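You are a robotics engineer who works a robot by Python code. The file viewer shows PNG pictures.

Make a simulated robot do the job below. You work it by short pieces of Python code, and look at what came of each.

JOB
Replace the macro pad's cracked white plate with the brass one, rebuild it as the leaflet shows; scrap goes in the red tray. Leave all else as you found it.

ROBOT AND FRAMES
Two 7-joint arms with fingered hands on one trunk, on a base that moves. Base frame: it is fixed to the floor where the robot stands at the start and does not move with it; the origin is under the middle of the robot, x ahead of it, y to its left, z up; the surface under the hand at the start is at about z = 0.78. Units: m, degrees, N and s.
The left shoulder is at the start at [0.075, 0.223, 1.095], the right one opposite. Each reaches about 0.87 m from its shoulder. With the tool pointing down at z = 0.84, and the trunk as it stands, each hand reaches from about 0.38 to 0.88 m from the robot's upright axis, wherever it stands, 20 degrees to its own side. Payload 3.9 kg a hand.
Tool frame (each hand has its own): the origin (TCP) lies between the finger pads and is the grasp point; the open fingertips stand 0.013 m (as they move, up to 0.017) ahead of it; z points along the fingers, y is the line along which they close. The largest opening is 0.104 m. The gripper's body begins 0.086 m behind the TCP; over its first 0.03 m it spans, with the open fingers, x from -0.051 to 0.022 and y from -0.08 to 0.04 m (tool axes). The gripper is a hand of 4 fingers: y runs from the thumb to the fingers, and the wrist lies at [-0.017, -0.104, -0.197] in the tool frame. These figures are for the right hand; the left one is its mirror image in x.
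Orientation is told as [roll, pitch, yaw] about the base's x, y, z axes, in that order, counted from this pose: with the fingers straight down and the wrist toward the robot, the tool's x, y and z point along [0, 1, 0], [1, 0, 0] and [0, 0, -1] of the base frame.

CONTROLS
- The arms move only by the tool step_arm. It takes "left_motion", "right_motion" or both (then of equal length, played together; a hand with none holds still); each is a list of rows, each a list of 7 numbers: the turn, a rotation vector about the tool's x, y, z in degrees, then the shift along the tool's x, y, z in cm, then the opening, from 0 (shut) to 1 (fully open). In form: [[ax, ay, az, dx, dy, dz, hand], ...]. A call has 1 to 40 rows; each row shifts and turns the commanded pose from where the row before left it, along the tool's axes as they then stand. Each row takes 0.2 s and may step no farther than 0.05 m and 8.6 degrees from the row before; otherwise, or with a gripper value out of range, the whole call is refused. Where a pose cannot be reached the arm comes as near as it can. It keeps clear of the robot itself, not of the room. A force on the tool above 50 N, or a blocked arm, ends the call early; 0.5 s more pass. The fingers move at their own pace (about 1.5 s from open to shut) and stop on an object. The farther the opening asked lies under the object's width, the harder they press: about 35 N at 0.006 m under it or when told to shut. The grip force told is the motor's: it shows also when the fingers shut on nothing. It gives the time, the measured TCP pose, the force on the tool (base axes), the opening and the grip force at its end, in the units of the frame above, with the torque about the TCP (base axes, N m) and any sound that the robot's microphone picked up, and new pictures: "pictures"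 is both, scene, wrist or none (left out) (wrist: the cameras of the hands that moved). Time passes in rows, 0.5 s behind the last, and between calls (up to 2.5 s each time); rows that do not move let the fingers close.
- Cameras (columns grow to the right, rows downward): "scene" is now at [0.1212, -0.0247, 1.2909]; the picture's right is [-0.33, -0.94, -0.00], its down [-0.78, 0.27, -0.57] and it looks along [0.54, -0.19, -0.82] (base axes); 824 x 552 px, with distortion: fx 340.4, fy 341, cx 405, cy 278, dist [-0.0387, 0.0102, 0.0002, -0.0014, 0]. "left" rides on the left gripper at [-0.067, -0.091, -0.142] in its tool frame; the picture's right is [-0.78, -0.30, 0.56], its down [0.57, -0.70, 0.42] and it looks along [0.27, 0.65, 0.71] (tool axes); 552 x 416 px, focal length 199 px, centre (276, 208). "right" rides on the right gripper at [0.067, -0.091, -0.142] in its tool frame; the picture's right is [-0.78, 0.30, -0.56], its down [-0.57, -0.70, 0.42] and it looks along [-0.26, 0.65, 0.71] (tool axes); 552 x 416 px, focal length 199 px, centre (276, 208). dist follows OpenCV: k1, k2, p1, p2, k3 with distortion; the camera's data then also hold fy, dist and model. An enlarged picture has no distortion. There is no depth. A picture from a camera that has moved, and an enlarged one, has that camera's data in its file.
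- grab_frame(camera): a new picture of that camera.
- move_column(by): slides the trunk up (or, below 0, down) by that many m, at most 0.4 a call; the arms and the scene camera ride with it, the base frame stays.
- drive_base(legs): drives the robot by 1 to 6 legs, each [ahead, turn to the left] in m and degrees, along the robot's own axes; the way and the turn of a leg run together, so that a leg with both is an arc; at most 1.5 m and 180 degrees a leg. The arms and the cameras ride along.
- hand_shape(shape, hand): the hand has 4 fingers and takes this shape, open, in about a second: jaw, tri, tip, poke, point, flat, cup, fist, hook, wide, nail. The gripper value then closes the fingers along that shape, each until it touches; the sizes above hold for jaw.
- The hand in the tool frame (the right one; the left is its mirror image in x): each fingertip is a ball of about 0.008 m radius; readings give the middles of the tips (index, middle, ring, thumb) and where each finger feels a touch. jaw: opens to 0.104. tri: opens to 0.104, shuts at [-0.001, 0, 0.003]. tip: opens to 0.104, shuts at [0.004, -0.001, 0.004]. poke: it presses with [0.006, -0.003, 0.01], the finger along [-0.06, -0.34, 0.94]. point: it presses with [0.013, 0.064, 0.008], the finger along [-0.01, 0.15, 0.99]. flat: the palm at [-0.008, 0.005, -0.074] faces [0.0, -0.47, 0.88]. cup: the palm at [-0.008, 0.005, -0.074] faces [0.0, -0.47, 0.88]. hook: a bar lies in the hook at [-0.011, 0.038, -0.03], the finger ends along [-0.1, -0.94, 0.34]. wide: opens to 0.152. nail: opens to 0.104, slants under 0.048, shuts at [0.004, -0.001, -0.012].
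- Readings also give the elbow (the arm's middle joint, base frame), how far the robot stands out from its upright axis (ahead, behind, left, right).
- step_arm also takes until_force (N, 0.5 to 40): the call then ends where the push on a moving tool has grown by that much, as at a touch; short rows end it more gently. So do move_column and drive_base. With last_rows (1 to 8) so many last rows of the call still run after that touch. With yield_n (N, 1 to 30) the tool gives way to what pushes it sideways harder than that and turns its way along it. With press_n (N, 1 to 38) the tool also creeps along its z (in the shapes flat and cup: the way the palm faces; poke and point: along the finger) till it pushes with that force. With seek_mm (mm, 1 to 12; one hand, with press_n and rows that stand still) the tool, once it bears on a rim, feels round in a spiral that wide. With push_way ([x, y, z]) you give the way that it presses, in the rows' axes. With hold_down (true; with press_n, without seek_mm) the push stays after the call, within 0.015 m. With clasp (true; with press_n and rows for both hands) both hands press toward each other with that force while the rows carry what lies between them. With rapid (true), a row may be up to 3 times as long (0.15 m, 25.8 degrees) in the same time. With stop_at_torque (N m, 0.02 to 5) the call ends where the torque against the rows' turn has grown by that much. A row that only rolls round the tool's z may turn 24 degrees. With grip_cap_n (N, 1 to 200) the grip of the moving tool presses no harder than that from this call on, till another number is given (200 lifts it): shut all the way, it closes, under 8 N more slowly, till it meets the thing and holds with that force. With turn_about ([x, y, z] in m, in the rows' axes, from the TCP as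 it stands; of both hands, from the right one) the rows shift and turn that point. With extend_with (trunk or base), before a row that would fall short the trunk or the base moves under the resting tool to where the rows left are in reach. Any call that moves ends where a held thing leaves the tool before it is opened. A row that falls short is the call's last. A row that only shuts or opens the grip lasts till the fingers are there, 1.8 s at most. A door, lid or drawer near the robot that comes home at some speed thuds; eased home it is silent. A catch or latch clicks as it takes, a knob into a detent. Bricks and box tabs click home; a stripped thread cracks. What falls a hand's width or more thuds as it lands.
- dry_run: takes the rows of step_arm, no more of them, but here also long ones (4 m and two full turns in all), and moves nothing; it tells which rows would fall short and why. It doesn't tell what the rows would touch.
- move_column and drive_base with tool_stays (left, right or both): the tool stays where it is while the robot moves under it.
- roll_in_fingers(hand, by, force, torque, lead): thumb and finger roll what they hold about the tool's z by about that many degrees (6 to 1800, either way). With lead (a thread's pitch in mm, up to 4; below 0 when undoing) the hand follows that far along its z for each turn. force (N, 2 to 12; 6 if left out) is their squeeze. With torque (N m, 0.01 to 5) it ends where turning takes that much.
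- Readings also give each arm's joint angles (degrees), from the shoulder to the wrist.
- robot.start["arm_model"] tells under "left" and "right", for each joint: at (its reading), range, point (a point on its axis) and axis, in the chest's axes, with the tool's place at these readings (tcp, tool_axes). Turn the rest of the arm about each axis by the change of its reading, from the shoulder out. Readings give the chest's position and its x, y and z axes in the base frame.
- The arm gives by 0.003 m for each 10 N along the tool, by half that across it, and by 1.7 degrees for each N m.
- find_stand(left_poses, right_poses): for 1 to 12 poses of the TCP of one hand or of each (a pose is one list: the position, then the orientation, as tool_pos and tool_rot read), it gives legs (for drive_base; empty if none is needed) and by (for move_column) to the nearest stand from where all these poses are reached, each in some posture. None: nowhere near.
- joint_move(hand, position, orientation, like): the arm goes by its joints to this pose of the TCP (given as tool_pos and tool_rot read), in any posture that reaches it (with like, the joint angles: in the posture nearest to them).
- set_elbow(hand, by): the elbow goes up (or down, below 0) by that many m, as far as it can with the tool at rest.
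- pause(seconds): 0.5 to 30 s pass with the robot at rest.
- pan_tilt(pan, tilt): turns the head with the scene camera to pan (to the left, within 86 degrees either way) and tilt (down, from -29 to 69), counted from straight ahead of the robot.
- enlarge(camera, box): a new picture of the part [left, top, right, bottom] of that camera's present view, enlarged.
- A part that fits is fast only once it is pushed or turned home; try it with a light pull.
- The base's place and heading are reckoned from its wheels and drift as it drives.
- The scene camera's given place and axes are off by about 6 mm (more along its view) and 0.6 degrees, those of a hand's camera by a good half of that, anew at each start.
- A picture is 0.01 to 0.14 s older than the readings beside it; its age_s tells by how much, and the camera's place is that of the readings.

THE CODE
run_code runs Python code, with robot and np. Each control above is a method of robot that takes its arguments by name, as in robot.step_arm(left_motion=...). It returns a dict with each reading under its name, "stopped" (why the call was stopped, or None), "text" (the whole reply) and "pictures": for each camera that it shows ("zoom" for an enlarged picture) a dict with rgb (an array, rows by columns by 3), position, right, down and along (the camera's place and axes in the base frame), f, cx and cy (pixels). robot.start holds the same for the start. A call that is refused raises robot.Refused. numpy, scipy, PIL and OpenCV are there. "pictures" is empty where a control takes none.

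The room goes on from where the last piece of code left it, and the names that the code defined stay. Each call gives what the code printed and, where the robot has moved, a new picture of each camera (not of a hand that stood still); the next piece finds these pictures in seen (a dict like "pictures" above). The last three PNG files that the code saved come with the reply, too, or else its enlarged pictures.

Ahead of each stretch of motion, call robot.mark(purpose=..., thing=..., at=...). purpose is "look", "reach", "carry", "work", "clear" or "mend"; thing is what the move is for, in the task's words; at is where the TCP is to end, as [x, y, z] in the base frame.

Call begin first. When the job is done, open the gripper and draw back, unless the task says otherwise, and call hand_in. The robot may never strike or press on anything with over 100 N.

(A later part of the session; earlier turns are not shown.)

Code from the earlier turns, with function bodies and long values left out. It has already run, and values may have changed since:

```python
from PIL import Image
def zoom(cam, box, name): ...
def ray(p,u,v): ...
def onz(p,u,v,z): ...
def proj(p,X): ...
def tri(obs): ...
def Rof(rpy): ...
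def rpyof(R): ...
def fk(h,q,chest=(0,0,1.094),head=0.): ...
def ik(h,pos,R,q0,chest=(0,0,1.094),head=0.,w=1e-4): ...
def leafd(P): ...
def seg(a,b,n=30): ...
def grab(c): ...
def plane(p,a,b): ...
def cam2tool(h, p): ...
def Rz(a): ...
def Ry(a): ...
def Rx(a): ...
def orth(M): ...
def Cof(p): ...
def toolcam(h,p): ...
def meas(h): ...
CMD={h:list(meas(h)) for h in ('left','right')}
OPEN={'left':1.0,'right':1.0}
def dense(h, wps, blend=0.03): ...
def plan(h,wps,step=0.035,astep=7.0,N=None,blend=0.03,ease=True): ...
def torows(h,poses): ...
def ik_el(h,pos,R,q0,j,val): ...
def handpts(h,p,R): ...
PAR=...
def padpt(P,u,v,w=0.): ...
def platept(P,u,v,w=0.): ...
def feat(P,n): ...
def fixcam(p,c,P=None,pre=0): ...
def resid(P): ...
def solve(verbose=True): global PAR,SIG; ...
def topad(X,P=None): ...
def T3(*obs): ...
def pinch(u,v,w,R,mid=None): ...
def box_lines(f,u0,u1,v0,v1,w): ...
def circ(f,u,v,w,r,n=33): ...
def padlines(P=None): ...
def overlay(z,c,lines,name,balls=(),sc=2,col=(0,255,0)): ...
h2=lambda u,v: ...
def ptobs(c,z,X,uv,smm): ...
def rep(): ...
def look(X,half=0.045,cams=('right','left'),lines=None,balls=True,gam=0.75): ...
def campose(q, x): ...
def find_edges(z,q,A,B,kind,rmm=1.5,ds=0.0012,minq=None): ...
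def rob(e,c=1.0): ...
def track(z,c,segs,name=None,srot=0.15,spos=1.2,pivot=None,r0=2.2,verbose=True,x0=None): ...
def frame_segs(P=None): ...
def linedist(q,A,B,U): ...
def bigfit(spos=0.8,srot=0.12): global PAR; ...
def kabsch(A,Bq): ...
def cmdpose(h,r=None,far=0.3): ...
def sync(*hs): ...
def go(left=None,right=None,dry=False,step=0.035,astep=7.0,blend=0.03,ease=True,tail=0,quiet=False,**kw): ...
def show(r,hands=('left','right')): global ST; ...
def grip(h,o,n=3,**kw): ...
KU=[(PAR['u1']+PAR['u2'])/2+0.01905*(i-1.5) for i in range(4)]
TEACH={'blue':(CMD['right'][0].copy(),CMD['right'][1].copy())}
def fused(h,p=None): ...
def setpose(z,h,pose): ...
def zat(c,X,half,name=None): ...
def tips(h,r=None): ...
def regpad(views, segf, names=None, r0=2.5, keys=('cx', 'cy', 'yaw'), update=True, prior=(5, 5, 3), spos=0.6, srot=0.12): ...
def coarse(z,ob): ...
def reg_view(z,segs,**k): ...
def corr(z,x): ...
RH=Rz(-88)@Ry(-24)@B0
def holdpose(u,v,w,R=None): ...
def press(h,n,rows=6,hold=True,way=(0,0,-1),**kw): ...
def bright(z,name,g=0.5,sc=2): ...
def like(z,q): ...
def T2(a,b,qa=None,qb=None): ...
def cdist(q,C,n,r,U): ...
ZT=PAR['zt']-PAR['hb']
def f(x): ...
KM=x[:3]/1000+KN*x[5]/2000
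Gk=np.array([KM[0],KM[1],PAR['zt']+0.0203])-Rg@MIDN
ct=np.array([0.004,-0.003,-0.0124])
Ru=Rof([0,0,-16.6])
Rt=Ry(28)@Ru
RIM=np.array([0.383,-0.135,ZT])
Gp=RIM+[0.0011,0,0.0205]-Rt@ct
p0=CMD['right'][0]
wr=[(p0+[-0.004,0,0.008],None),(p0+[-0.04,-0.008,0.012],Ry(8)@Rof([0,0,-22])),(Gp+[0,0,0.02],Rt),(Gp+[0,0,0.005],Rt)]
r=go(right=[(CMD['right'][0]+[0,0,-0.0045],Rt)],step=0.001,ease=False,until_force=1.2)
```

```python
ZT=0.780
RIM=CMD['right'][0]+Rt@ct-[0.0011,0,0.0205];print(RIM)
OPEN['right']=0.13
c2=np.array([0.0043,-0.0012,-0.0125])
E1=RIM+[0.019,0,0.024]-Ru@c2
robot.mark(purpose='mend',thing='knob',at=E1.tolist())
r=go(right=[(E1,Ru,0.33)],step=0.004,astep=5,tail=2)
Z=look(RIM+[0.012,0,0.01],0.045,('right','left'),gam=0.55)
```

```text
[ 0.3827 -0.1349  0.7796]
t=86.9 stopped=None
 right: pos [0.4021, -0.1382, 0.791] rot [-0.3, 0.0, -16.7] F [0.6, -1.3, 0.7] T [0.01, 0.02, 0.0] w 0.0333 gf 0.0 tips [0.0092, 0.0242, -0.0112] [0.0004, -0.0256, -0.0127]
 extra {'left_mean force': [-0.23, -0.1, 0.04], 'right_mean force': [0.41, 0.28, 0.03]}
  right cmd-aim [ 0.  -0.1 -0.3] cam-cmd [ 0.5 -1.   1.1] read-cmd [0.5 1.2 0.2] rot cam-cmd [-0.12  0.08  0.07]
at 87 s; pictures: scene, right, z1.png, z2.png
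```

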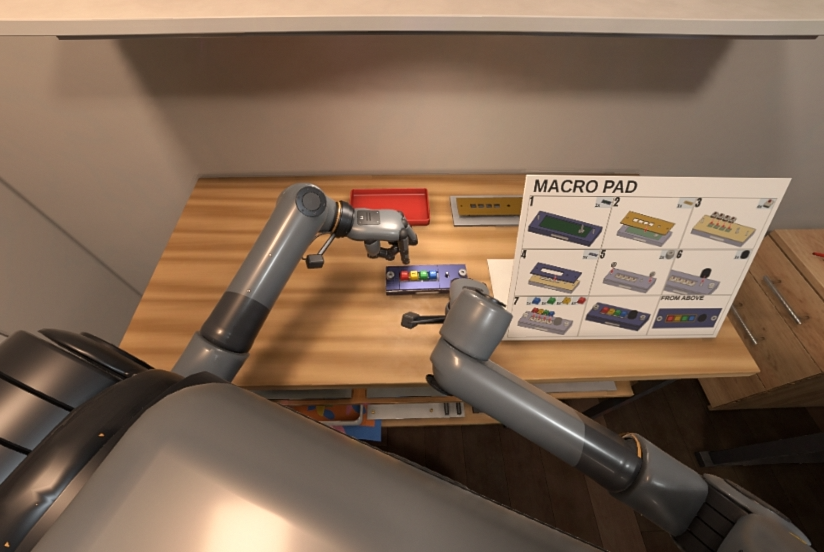

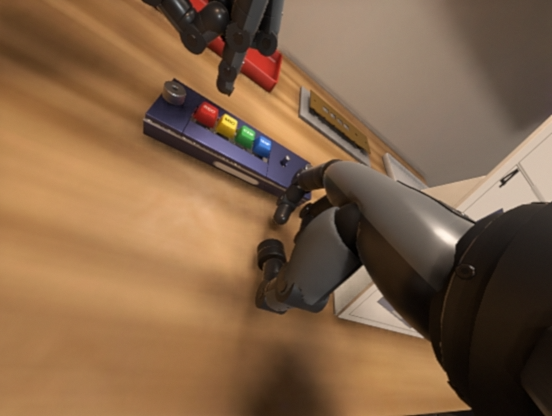

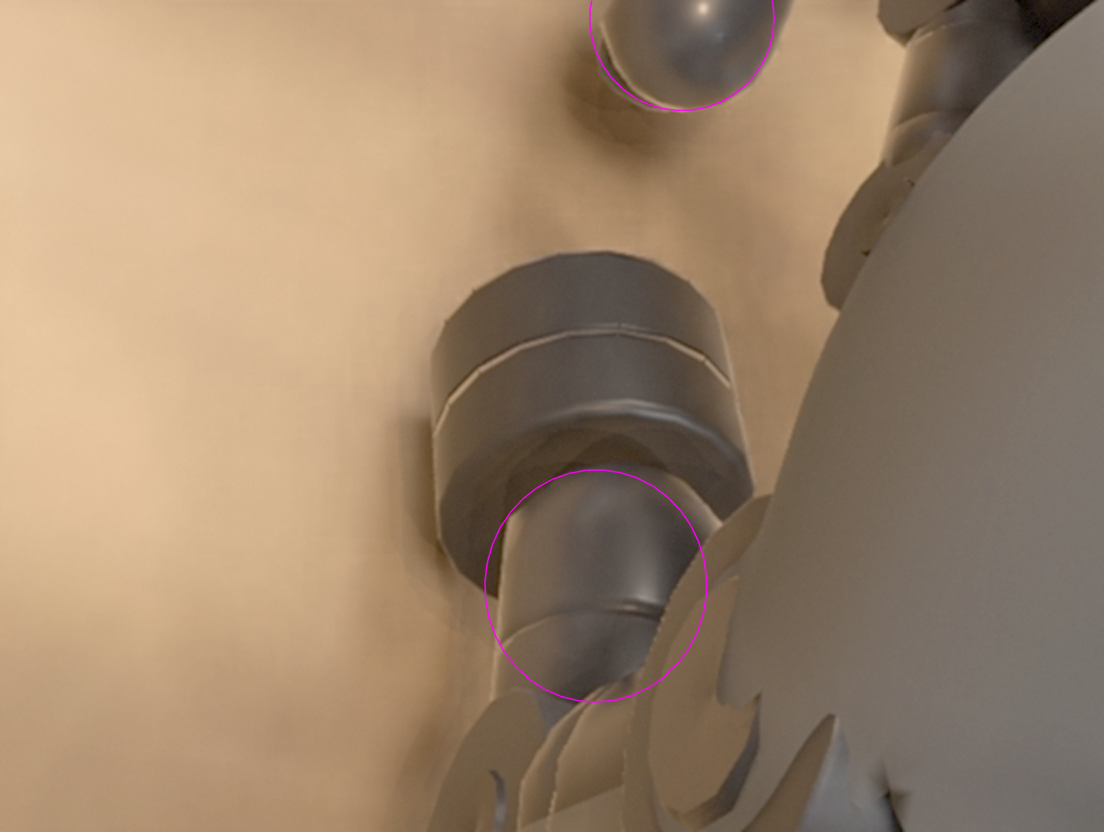

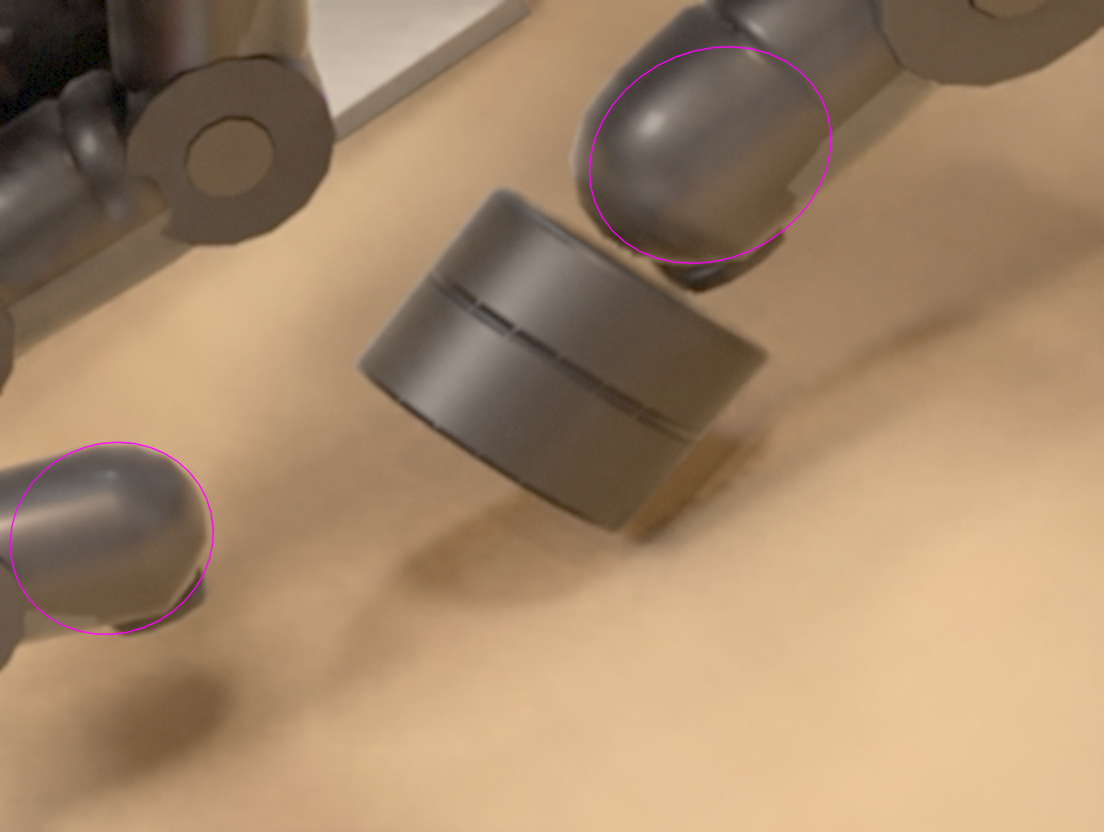

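```python
r=go(right=[(CMD['right'][0]+[0.009,0,0.003],Ru,0.33)],step=0.003,tail=2)
Z=look(RIM+[0.018,0,0.01],0.045,('right','left'),gam=0.55)
```

```text
t=88.4 stopped=None
 right: pos [0.4105, -0.1384, 0.7934] rot [-0.2, 0.1, -16.7] F [0.6, 0.9, 0.6] T [-0.01, -0.01, -0.05] w 0.0333 gf 0.0 tips [0.0092, 0.0242, -0.0112] [0.0004, -0.0256, -0.0127]
 extra {'left_mean force': [-0.08, -0.23, 0.17], 'right_mean force': [-0.58, -0.41, -0.06]}
  right cmd-aim [ 0.  0. -0.] cam-cmd [-0.4 -0.3  0.8] read-cmd [-0.2  1.  -0.4] rot cam-cmd [-0.19  0.16  0.02]
at 88 s; pictures: scene, right, z1.png, z2.png
```

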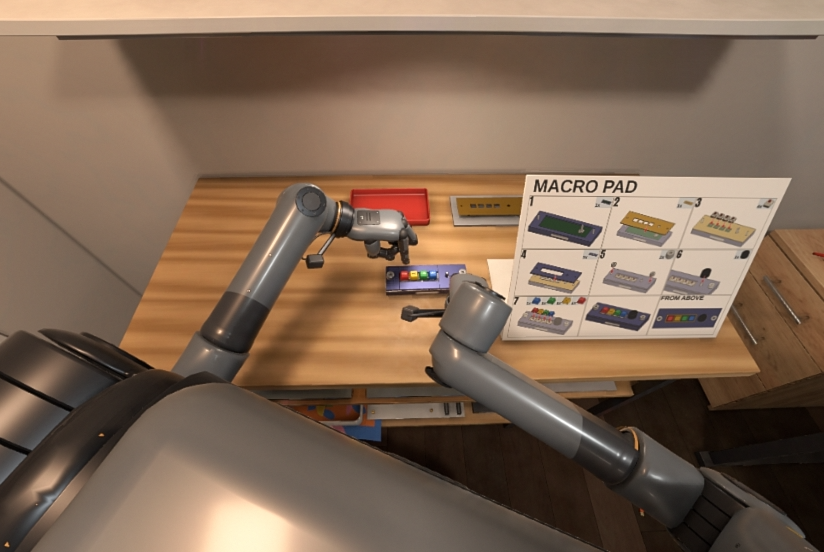

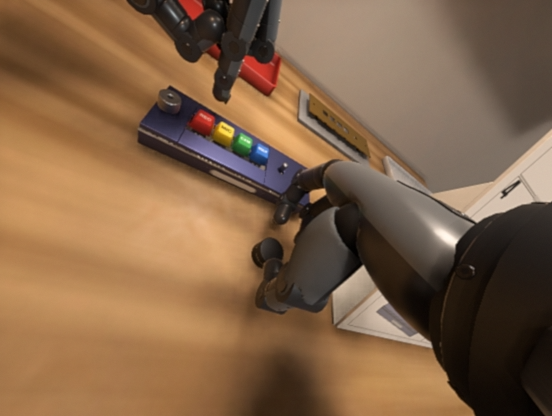

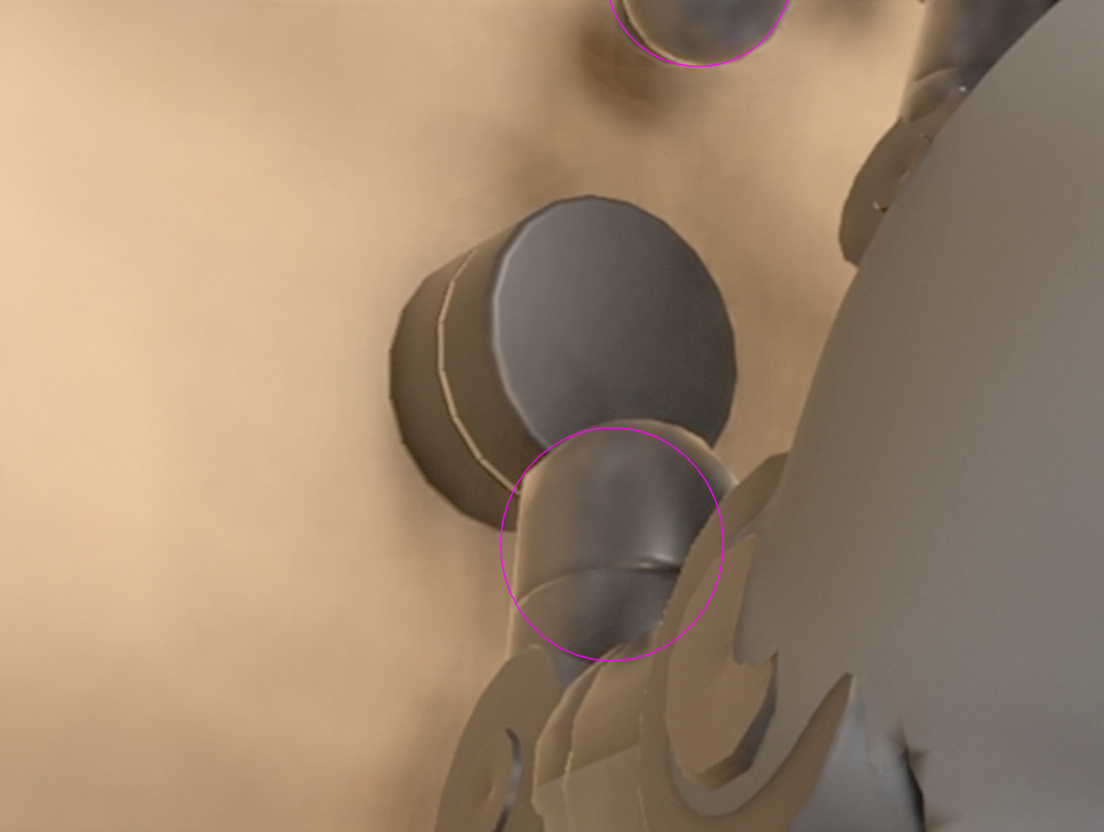

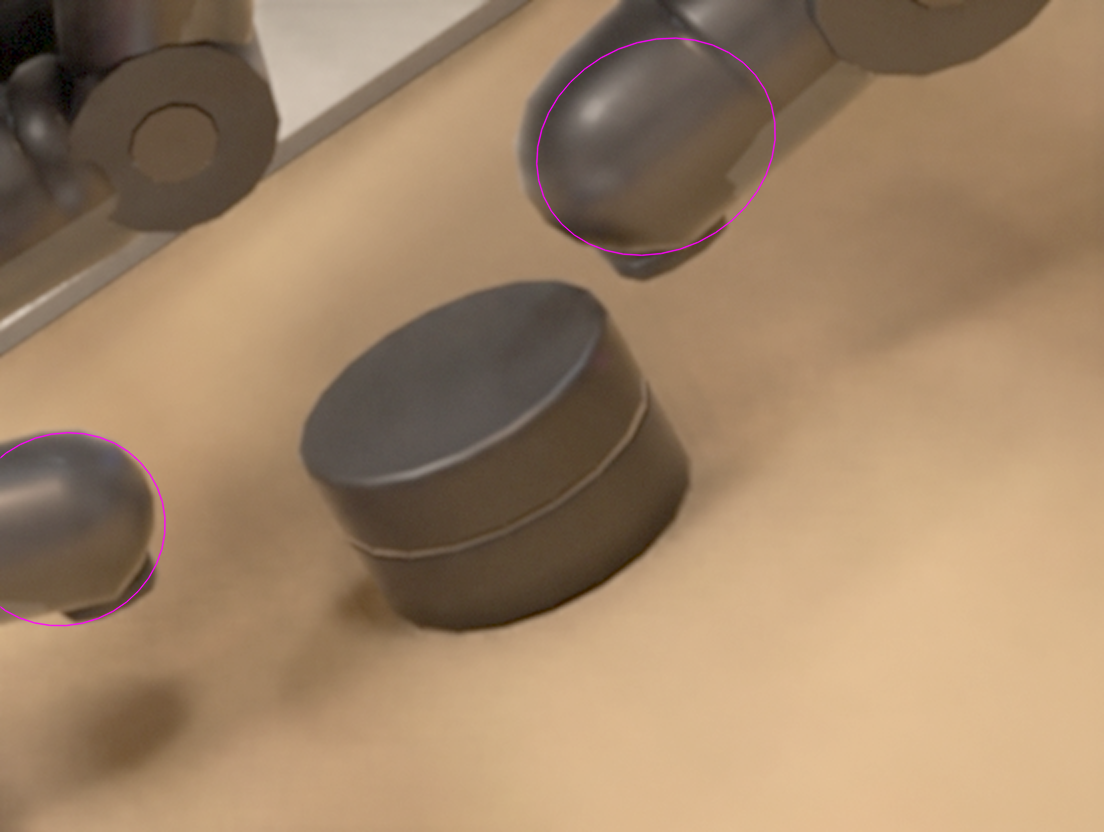

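```python
qa,qb=fixcam(Z[0],'right'),fixcam(Z[1],'left')
X,e=tri([(qa,614/2,335/2),(qb,455/2,383/2)]);print('knob top',X,e);PARK={'knob':X.copy()}
zr=zat('right',padpt(PAR,0.0,0,0),0.095);zl=zat('left',padpt(PAR,0.0,0,0),0.07);zs=zat('scene',padpt(PAR,0.0,0,0),0.095)
P,qs=regpad([(zr,(0,1,2,4,5,6,7,8,10)),(zl,(0,2,4,6,8,10)),(zs,(0,1,2,3,4,5,6,7,8,10))],frame_segs)
RK=Rof([0,0,PAR['yaw']-15])
MIDN=np.array([0.0042,-0.0018,-0.0125])
G=pinch(KU[3],0,0.0085,RK,MIDN)
hp=holdpose(-0.036,0.0185,0)
sync()
p0=CMD['right'][0]
wr=[(p0+[0.003,0.003,0.025],None,0.3),(G+[-0.012,-0.006,0.026],RK,0.27),(G+[0,0,0.018],RK),(G+[0,0,0.003],RK)]
wl=[(None,),(hp+[0,0,0.015],RH),(hp+[0,0,0.003],RH)]
r=go(left=wl,right=wr,dry=True,step=0.018,blend=0.012)
robot.mark(purpose='reach',thing='blue keycap',at=G.tolist())
r=go(left=wl,right=wr,step=0.018,blend=0.012)
print(topad(tips('right')[0]),topad(tips('right')[3]),topad(tips('left')[0]))
Z=look(padpt(PAR,KU[3]-0.01,0,0.006),0.05,('right','left'),padlines(),gam=0.6)
```

```text
knob top [ 0.4056 -0.1361  0.7965] [0.32, 0.32]
  right [-0.3   0.31  0.94  0.06  0.    0.06] 0(138):0.02 1(110):0.11 2(12):0.17 4(14):-0.07 5(5):-0.14 6(14):-0.06 7(14):0.03 8(55):-0.16 10(117):-0.02
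  left [ 0.29  0.1  -0.28 -0.02 -0.01 -0.02] 0(105):0.01 4(14):0.01 6(14):-0.00 8(61):-0.10 10(117):0.17
  scene [ 0.01 -0.41  0.65 -0.01  0.01 -0.03] 0(115):-0.07 1(110):-0.11 2(45):0.07 3(16):-0.06 4(14):-0.05 5(7):0.72 6(14):-0.00 7(14):-0.06 8(65):0.08 10(109):0.11
 fit {'cx': np.float64(495.01), 'cy': np.float64(-94.04), 'yaw': np.float64(-1.88)} change [ 0.09 -0.09 -0.1 ]
9 every row is in reach
t=90.6 stopped=None
 left: pos [0.5214, -0.0583, 0.8159] rot [-0.1, -23.9, -87.7] F [0.6, -0.1, -0.7] T [-0.02, -0.02, -0.02] w 0.0002 gf 0.0 tips [-0.0071, 0.0001, 0.0029] [-0.0058, -0.0032, -0.0405]
 right: pos [0.4952, -0.1108, 0.8036] rot [-0.3, 0.1, -16.7] F [-0.2, -0.4, 0.3] T [-0.01, 0.0, -0.01] w 0.0283 gf 0.0 tips [0.0094, 0.0211, -0.0125] [0.001, -0.0237, -0.0132]
  left cmd-aim [ 0.1  0.1 -0.3] cam-cmd [ 1.6 -0.4 -1.3] read-cmd [-0.2 -0.3 -0.3] rot cam-cmd [-0.02  0.08  0.12]
  right cmd-aim [0.3 0.1 0. ] cam-cmd [ 0.   1.  -0.1] read-cmd [-0.2  0.3  0.7] rot cam-cmd [-0.13  0.17  0.28]
[13.0343 23.6772 11.7673] [  9.6896 -21.7797  12.5251] [-34.9335  18.5848   9.3489]
at 91 s; pictures: scene, right, left, z1.png, z2.png
```

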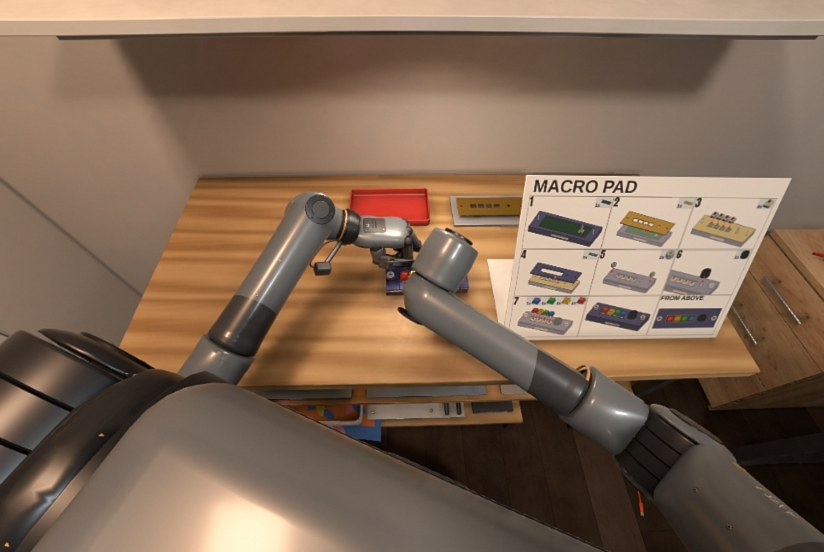

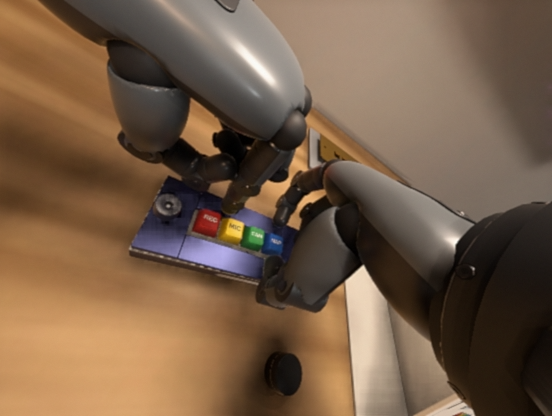

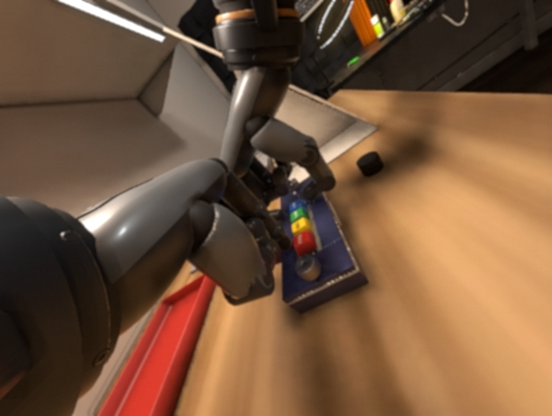

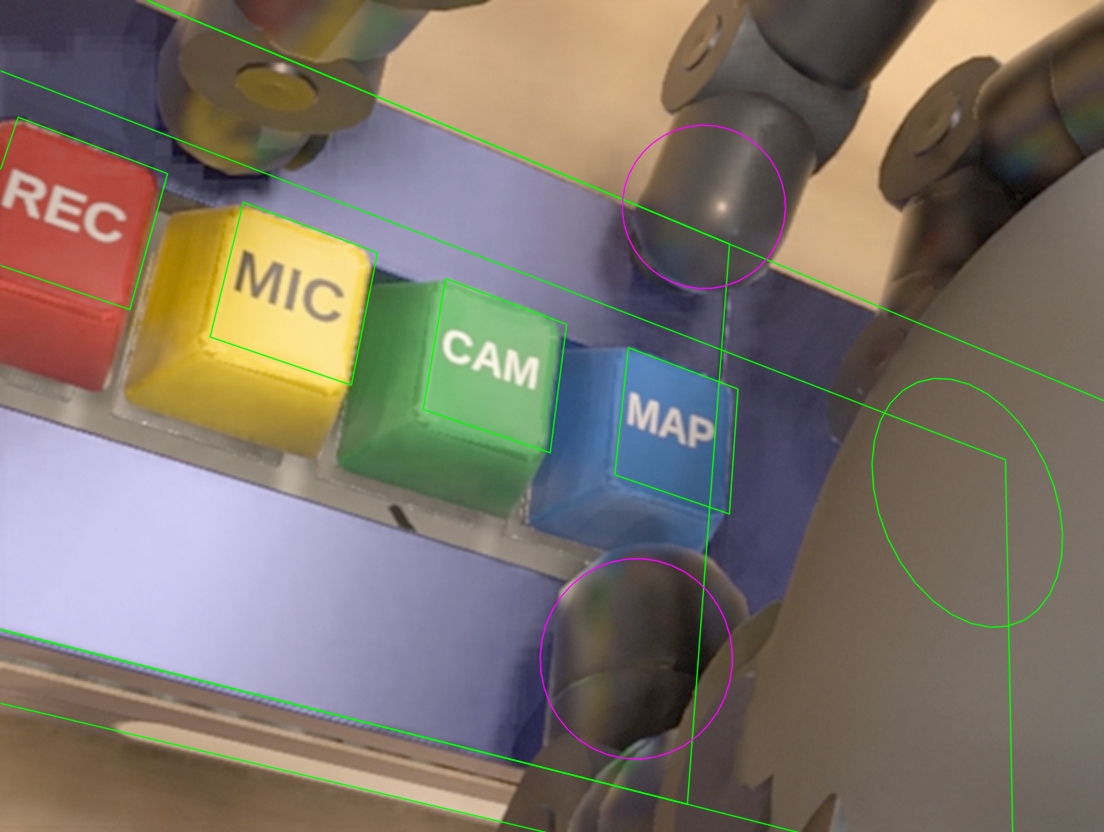

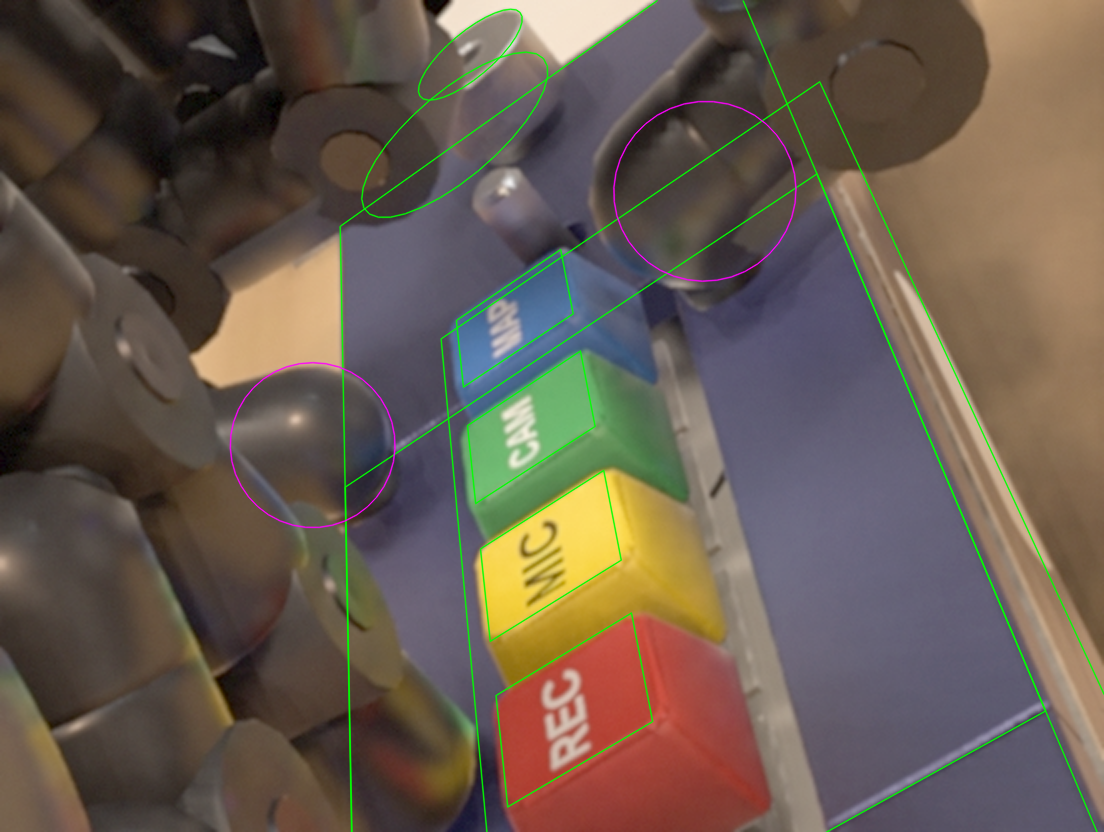

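```python
robot.mark(purpose='work',thing='blue keycap',at=G.tolist())
r=go(left=[(hp+[0,0,-0.0042],RH)],right=[(G+[0,-0.0005,0.0005],RK)],step=0.003)
r=press('right',3,3,hold=False)
print(topad(tips('right')[0]),topad(tips('right')[3]))
r=grip('right',0.0,6,grip_cap_n=5,press_n=3);sync('right')
print(topad(tips('right')[0]),topad(tips('right')[3]),r['left_wrist_force'])
Z=look(padpt(PAR,KU[3],0,0.006),0.035,('right','left'),gam=0.55)
```

```text
t=92.0 stopped=None
 left: pos [0.5211, -0.0582, 0.8132] rot [-0.1, -24.2, -87.9] F [-0.2, 0.0, 9.3] T [-0.06, 0.08, -0.05] w 0.0002 gf 0.0 tips [-0.0071, 0.0001, 0.0029] [-0.0064, -0.004, -0.04]
 right: pos [0.4935, -0.1116, 0.8006] rot [-0.3, 0.0, -16.7] F [0.9, -0.6, -0.6] T [0.01, -0.02, -0.01] w 0.0283 gf 0.0 tips [0.0094, 0.0211, -0.0125] [0.001, -0.0237, -0.0132]
 extra {'left_touch': [[-0.009, 0.0008, 0.0097], None, None, None]}
  left cmd-aim [0.4 0.2 0. ] cam-cmd [ 0.6 -0.3  3.3] read-cmd [-0.7 -0.3  3.8] rot cam-cmd [-0.33  0.04  0.04]
  right cmd-aim [ 0.2 -0.1 -0.3] cam-cmd [-0.8  1.4  0.1] read-cmd [-1.8  0.2  0.5] rot cam-cmd [-0.05  0.05  0.35]
t=93.1 stopped=None
 right: pos [0.4949, -0.1107, 0.7999] rot [0.0, -0.2, -16.5] F [-0.7, 0.0, 6.4] T [0.06, 0.04, -0.04] w 0.0278 gf 0.1 tips [0.0083, 0.0203, -0.0124] [0.001, -0.0237, -0.0132]
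 extra {'left_mean force': [0.2, 0.32, 8.95], 'left_touch': [[-0.0102, 0.0014, 0.0114], None, None, None], 'right_mean force': [0.17, -0.36, 2.47], 'right_touch': [[0.0115, 0.0172, -0.0047], None, None, [0.005, -0.0182, -0.0055]]}
[13.4514 21.9234  8.3807] [  9.3852 -22.4942   9.0671]
t=94.8 stopped=None
 right: pos [0.4935, -0.1105, 0.799] rot [-0.1, 0.0, -16.6] F [2.0, -0.8, 2.1] T [-0.01, -0.01, -0.01] w 0.0129 gf 5.1 tips [0.0075, 0.0112, -0.0136] [0.0005, -0.0149, -0.0138]
 extra {'left_mean force': [0.4, 0.14, 8.64], 'left_touch': [[-0.0098, 0.0012, 0.01], None, None, None], 'right_mean force': [0.66, 0.04, 2.86], 'right_touch': [[0.0071, 0.0081, -0.0098], None, None, [0.0032, -0.0095, -0.0121]]}
[12.2553 11.9138  8.9213] [ 12.3987 -15.108    9.1386] [-0.1, 0.2, 9.1]
at 95 s; pictures: scene, right, z1.png, z2.png
```

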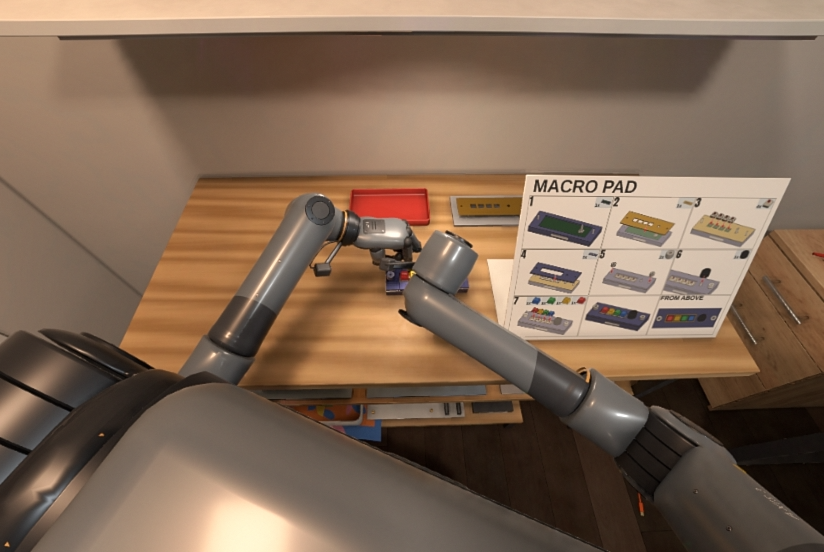

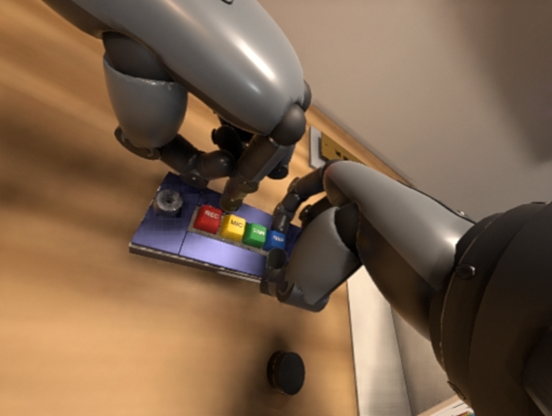

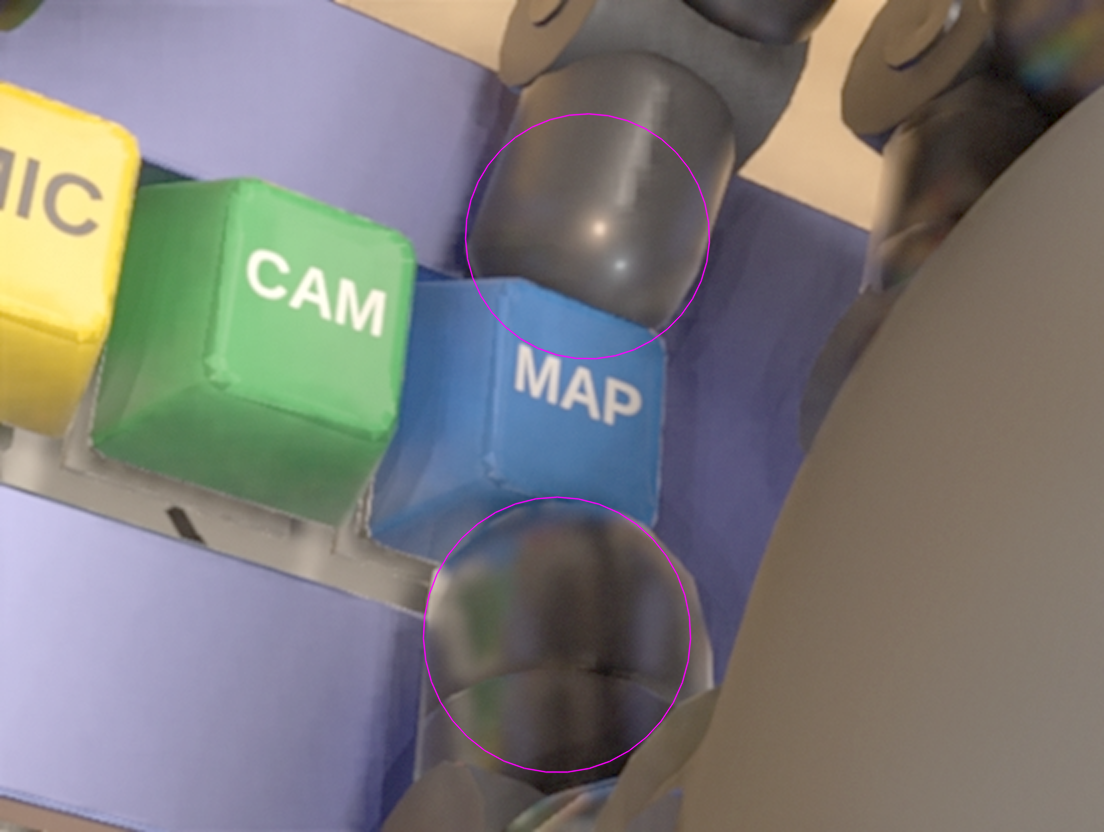

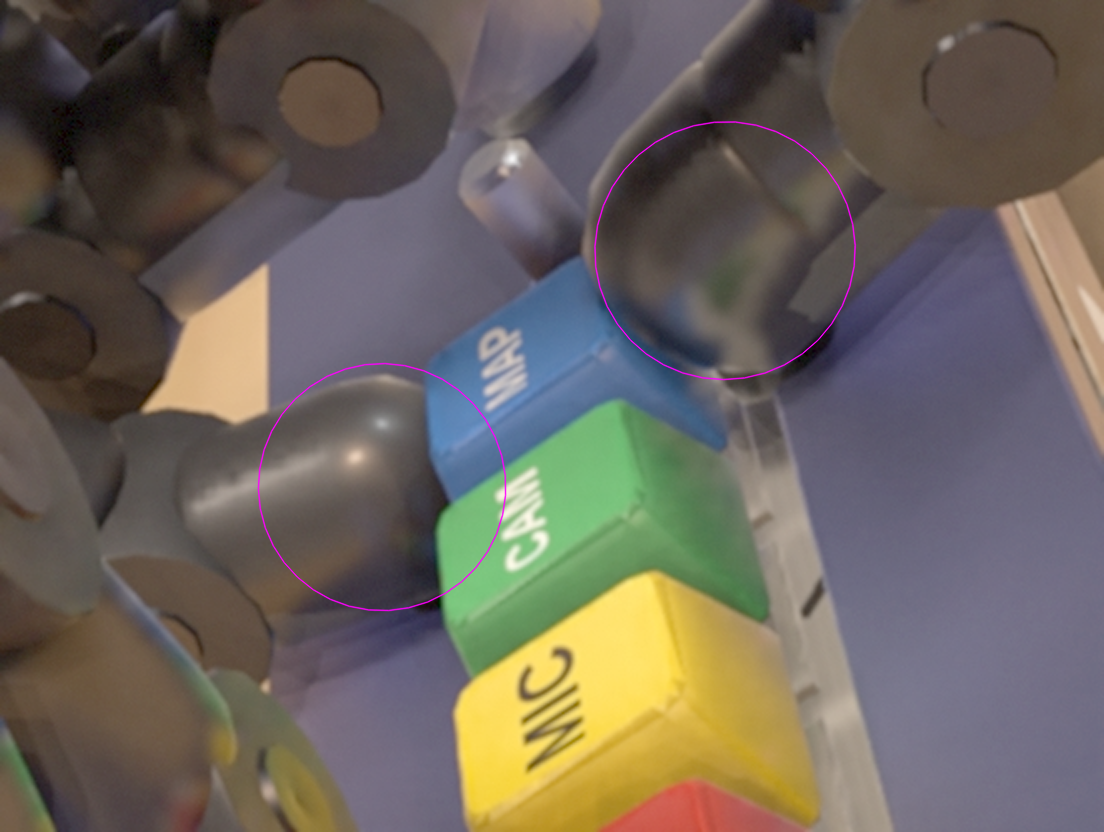

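```python
TEACH['blue']=dict(pad=dict(PAR),ref=Z,fused=fused('right'))
p0=CMD['right'][0].copy()
robot.mark(purpose='work',thing='blue keycap',at=(p0+[0,0,0.007]).tolist())
r=go(right=[(p0+[0,0,0.007],None)],step=0.003,tail=2,grip_cap_n=7)
print(topad(tips('right')[0]),topad(tips('right')[3]),r['left_wrist_force'])
Z=look(padpt(PAR,KU[3],0,0.008),0.035,('right','left'),gam=0.55)
```

```text
t=96.9 stopped=None
 right: pos [0.4935, -0.1104, 0.8056] rot [-0.2, 0.0, -16.6] F [0.2, -0.3, 0.5] T [-0.01, 0.01, 0.01] w 0.0101 gf 6.6 tips [0.0079, 0.0111, -0.0119] [0.0, -0.0157, -0.0132]
 extra {'left_mean force': [0.04, 2.88, 8.37], 'left_touch': [[-0.0091, 0.0021, 0.0093], None, None, None], 'right_mean force': [0.15, -0.03, 0.08], 'right_touch': [[0.0068, 0.0055, -0.0111], None, None, [0.0025, -0.0099, -0.0123]], 'heard': 'pop'}
  right cmd-aim [ 0.2 -0.5  0.1] cam-cmd [-1.5  0.3 -0.5] read-cmd [-1.3  0.9  0.3] rot cam-cmd [-0.09  0.06  0.3 ]
[12.0148 12.2894 13.3116] [ 12.8166 -15.6376  14.6468] [-1.0, 3.0, 8.7]
at 97 s; pictures: scene, right, z1.png, z2.png
```

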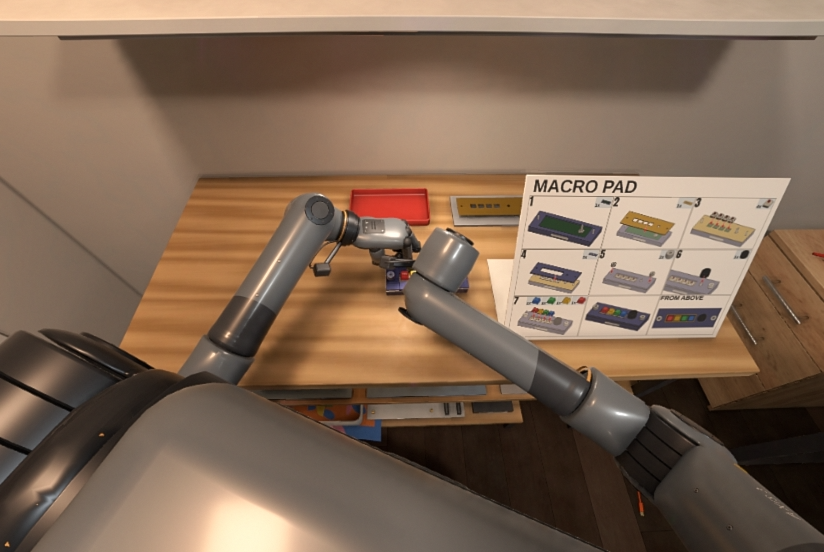

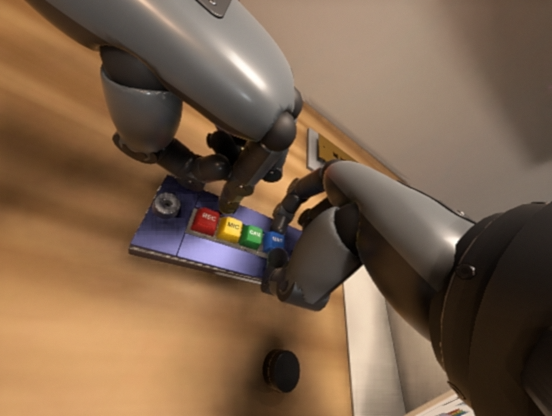

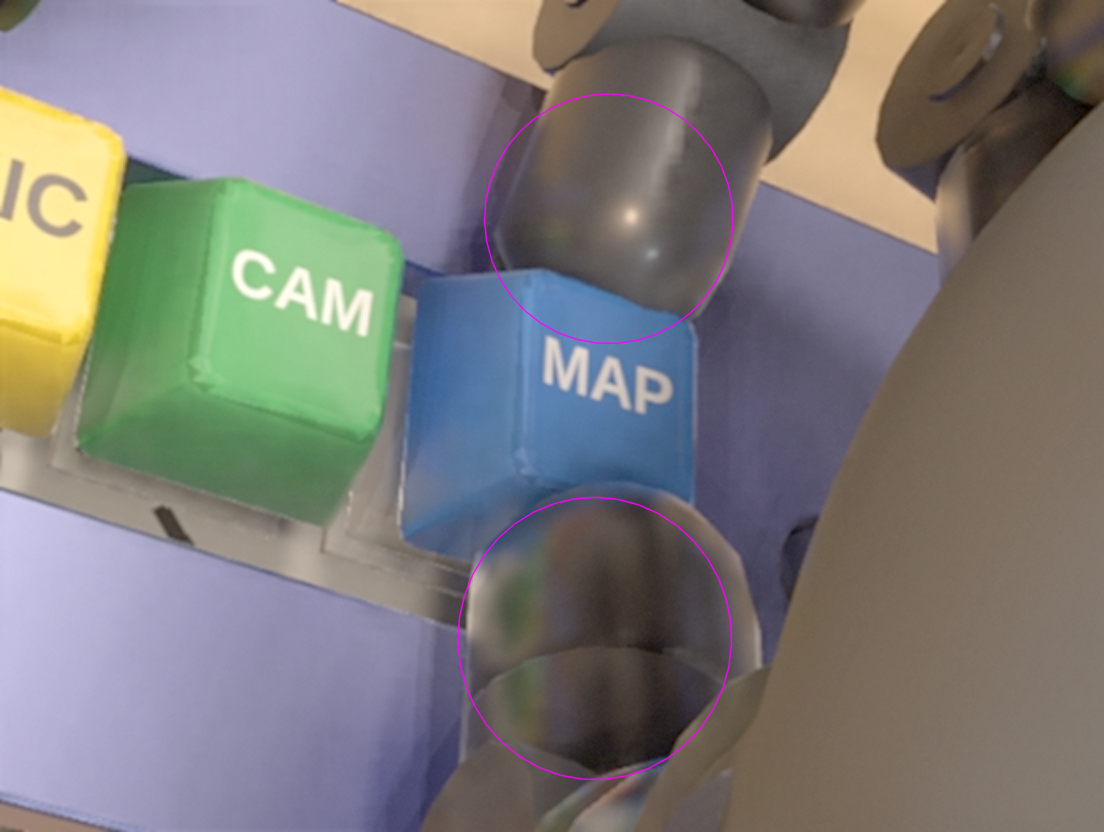

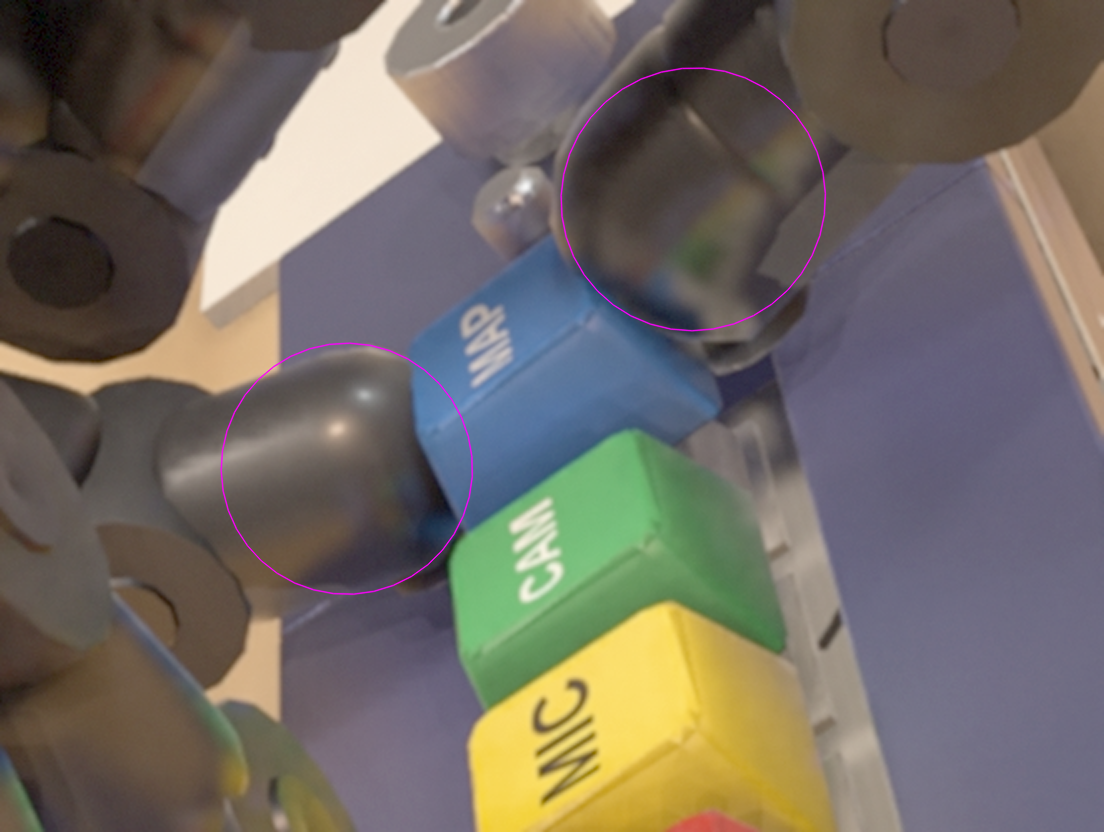

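```python
ZN=ZT-0.004          # TCP height with the nails on the table
def park(name,xy,R,mid,thing,zrel=0.0,lift=0.022,opening=0.26):
    p0=CMD['right'][0].copy()
    Gp=np.array([xy[0],xy[1],0])-R@mid;Gp[2]=ZN+zrel
    zc=p0[2]+lift-0.006
    robot.mark(purpose='carry',thing=thing,at=Gp.tolist())
    r=go(right=[(np.array([p0[0],p0[1],zc]),None),(np.array([Gp[0],Gp[1],zc-0.005]),R),(Gp+[0,0,0.004],R)],step=0.022,blend=0.014)
    if r['stopped']: return r
    r=go(right=[(Gp+[0,0,-0.0005],R)],step=0.002,tail=1)
    PARK[name]=dict(cmd=[CMD['right'][0].copy(),CMD['right'][1].copy()],xy=np.array(xy))
    return r
r=park('blue',(0.343,-0.100),RK,MIDN,'blue keycap')
Z=look(np.array([0.343,-0.100,ZT+0.005]),0.035,('right','left'),gam=0.55)
```

```text
t=99.6 stopped=None
 right: pos [0.3431, -0.1041, 0.7784] rot [-0.2, 0.0, -16.6] F [0.6, 0.6, -0.9] T [-0.01, -0.03, 0.0] w 0.0101 gf 6.5 tips [0.0079, 0.0111, -0.0119] [0.0, -0.0157, -0.0132]
 extra {'left_touch': [[-0.0089, 0.003, 0.01], None, None, None], 'right_touch': [[0.0069, 0.0059, -0.0106], None, None, [0.0026, -0.0088, -0.012]]}
  right cmd-aim [ 0.3 -0.1 -0.3] cam-cmd [ 0.5  1.4 -1.6] read-cmd [-0.7  0.6 -1.3] rot cam-cmd [-0.22  0.13  0.3 ]
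t=100.6 stopped=None
 right: pos [0.3438, -0.1051, 0.7759] rot [-0.1, -0.1, -16.6] F [0.8, -0.8, 1.9] T [0.0, 0.0, 0.01] w 0.0103 gf 6.9 tips [0.0079, 0.0111, -0.0119] [-0.0002, -0.0151, -0.0141]
 extra {'left_touch': [[-0.0091, 0.0033, 0.0097], None, None, None], 'right_touch': [[0.0071, 0.0071, -0.01], None, None, [0.002, -0.0089, -0.0103]]}
  right cmd-aim [-0.2  0.2  0.3] cam-cmd [0.6 0.1 0.8] read-cmd [ 0.5 -0.7  0.1] rot cam-cmd [-0.21 -0.11  0.25]
at 101 s; pictures: scene, right, z1.png, z2.png
```

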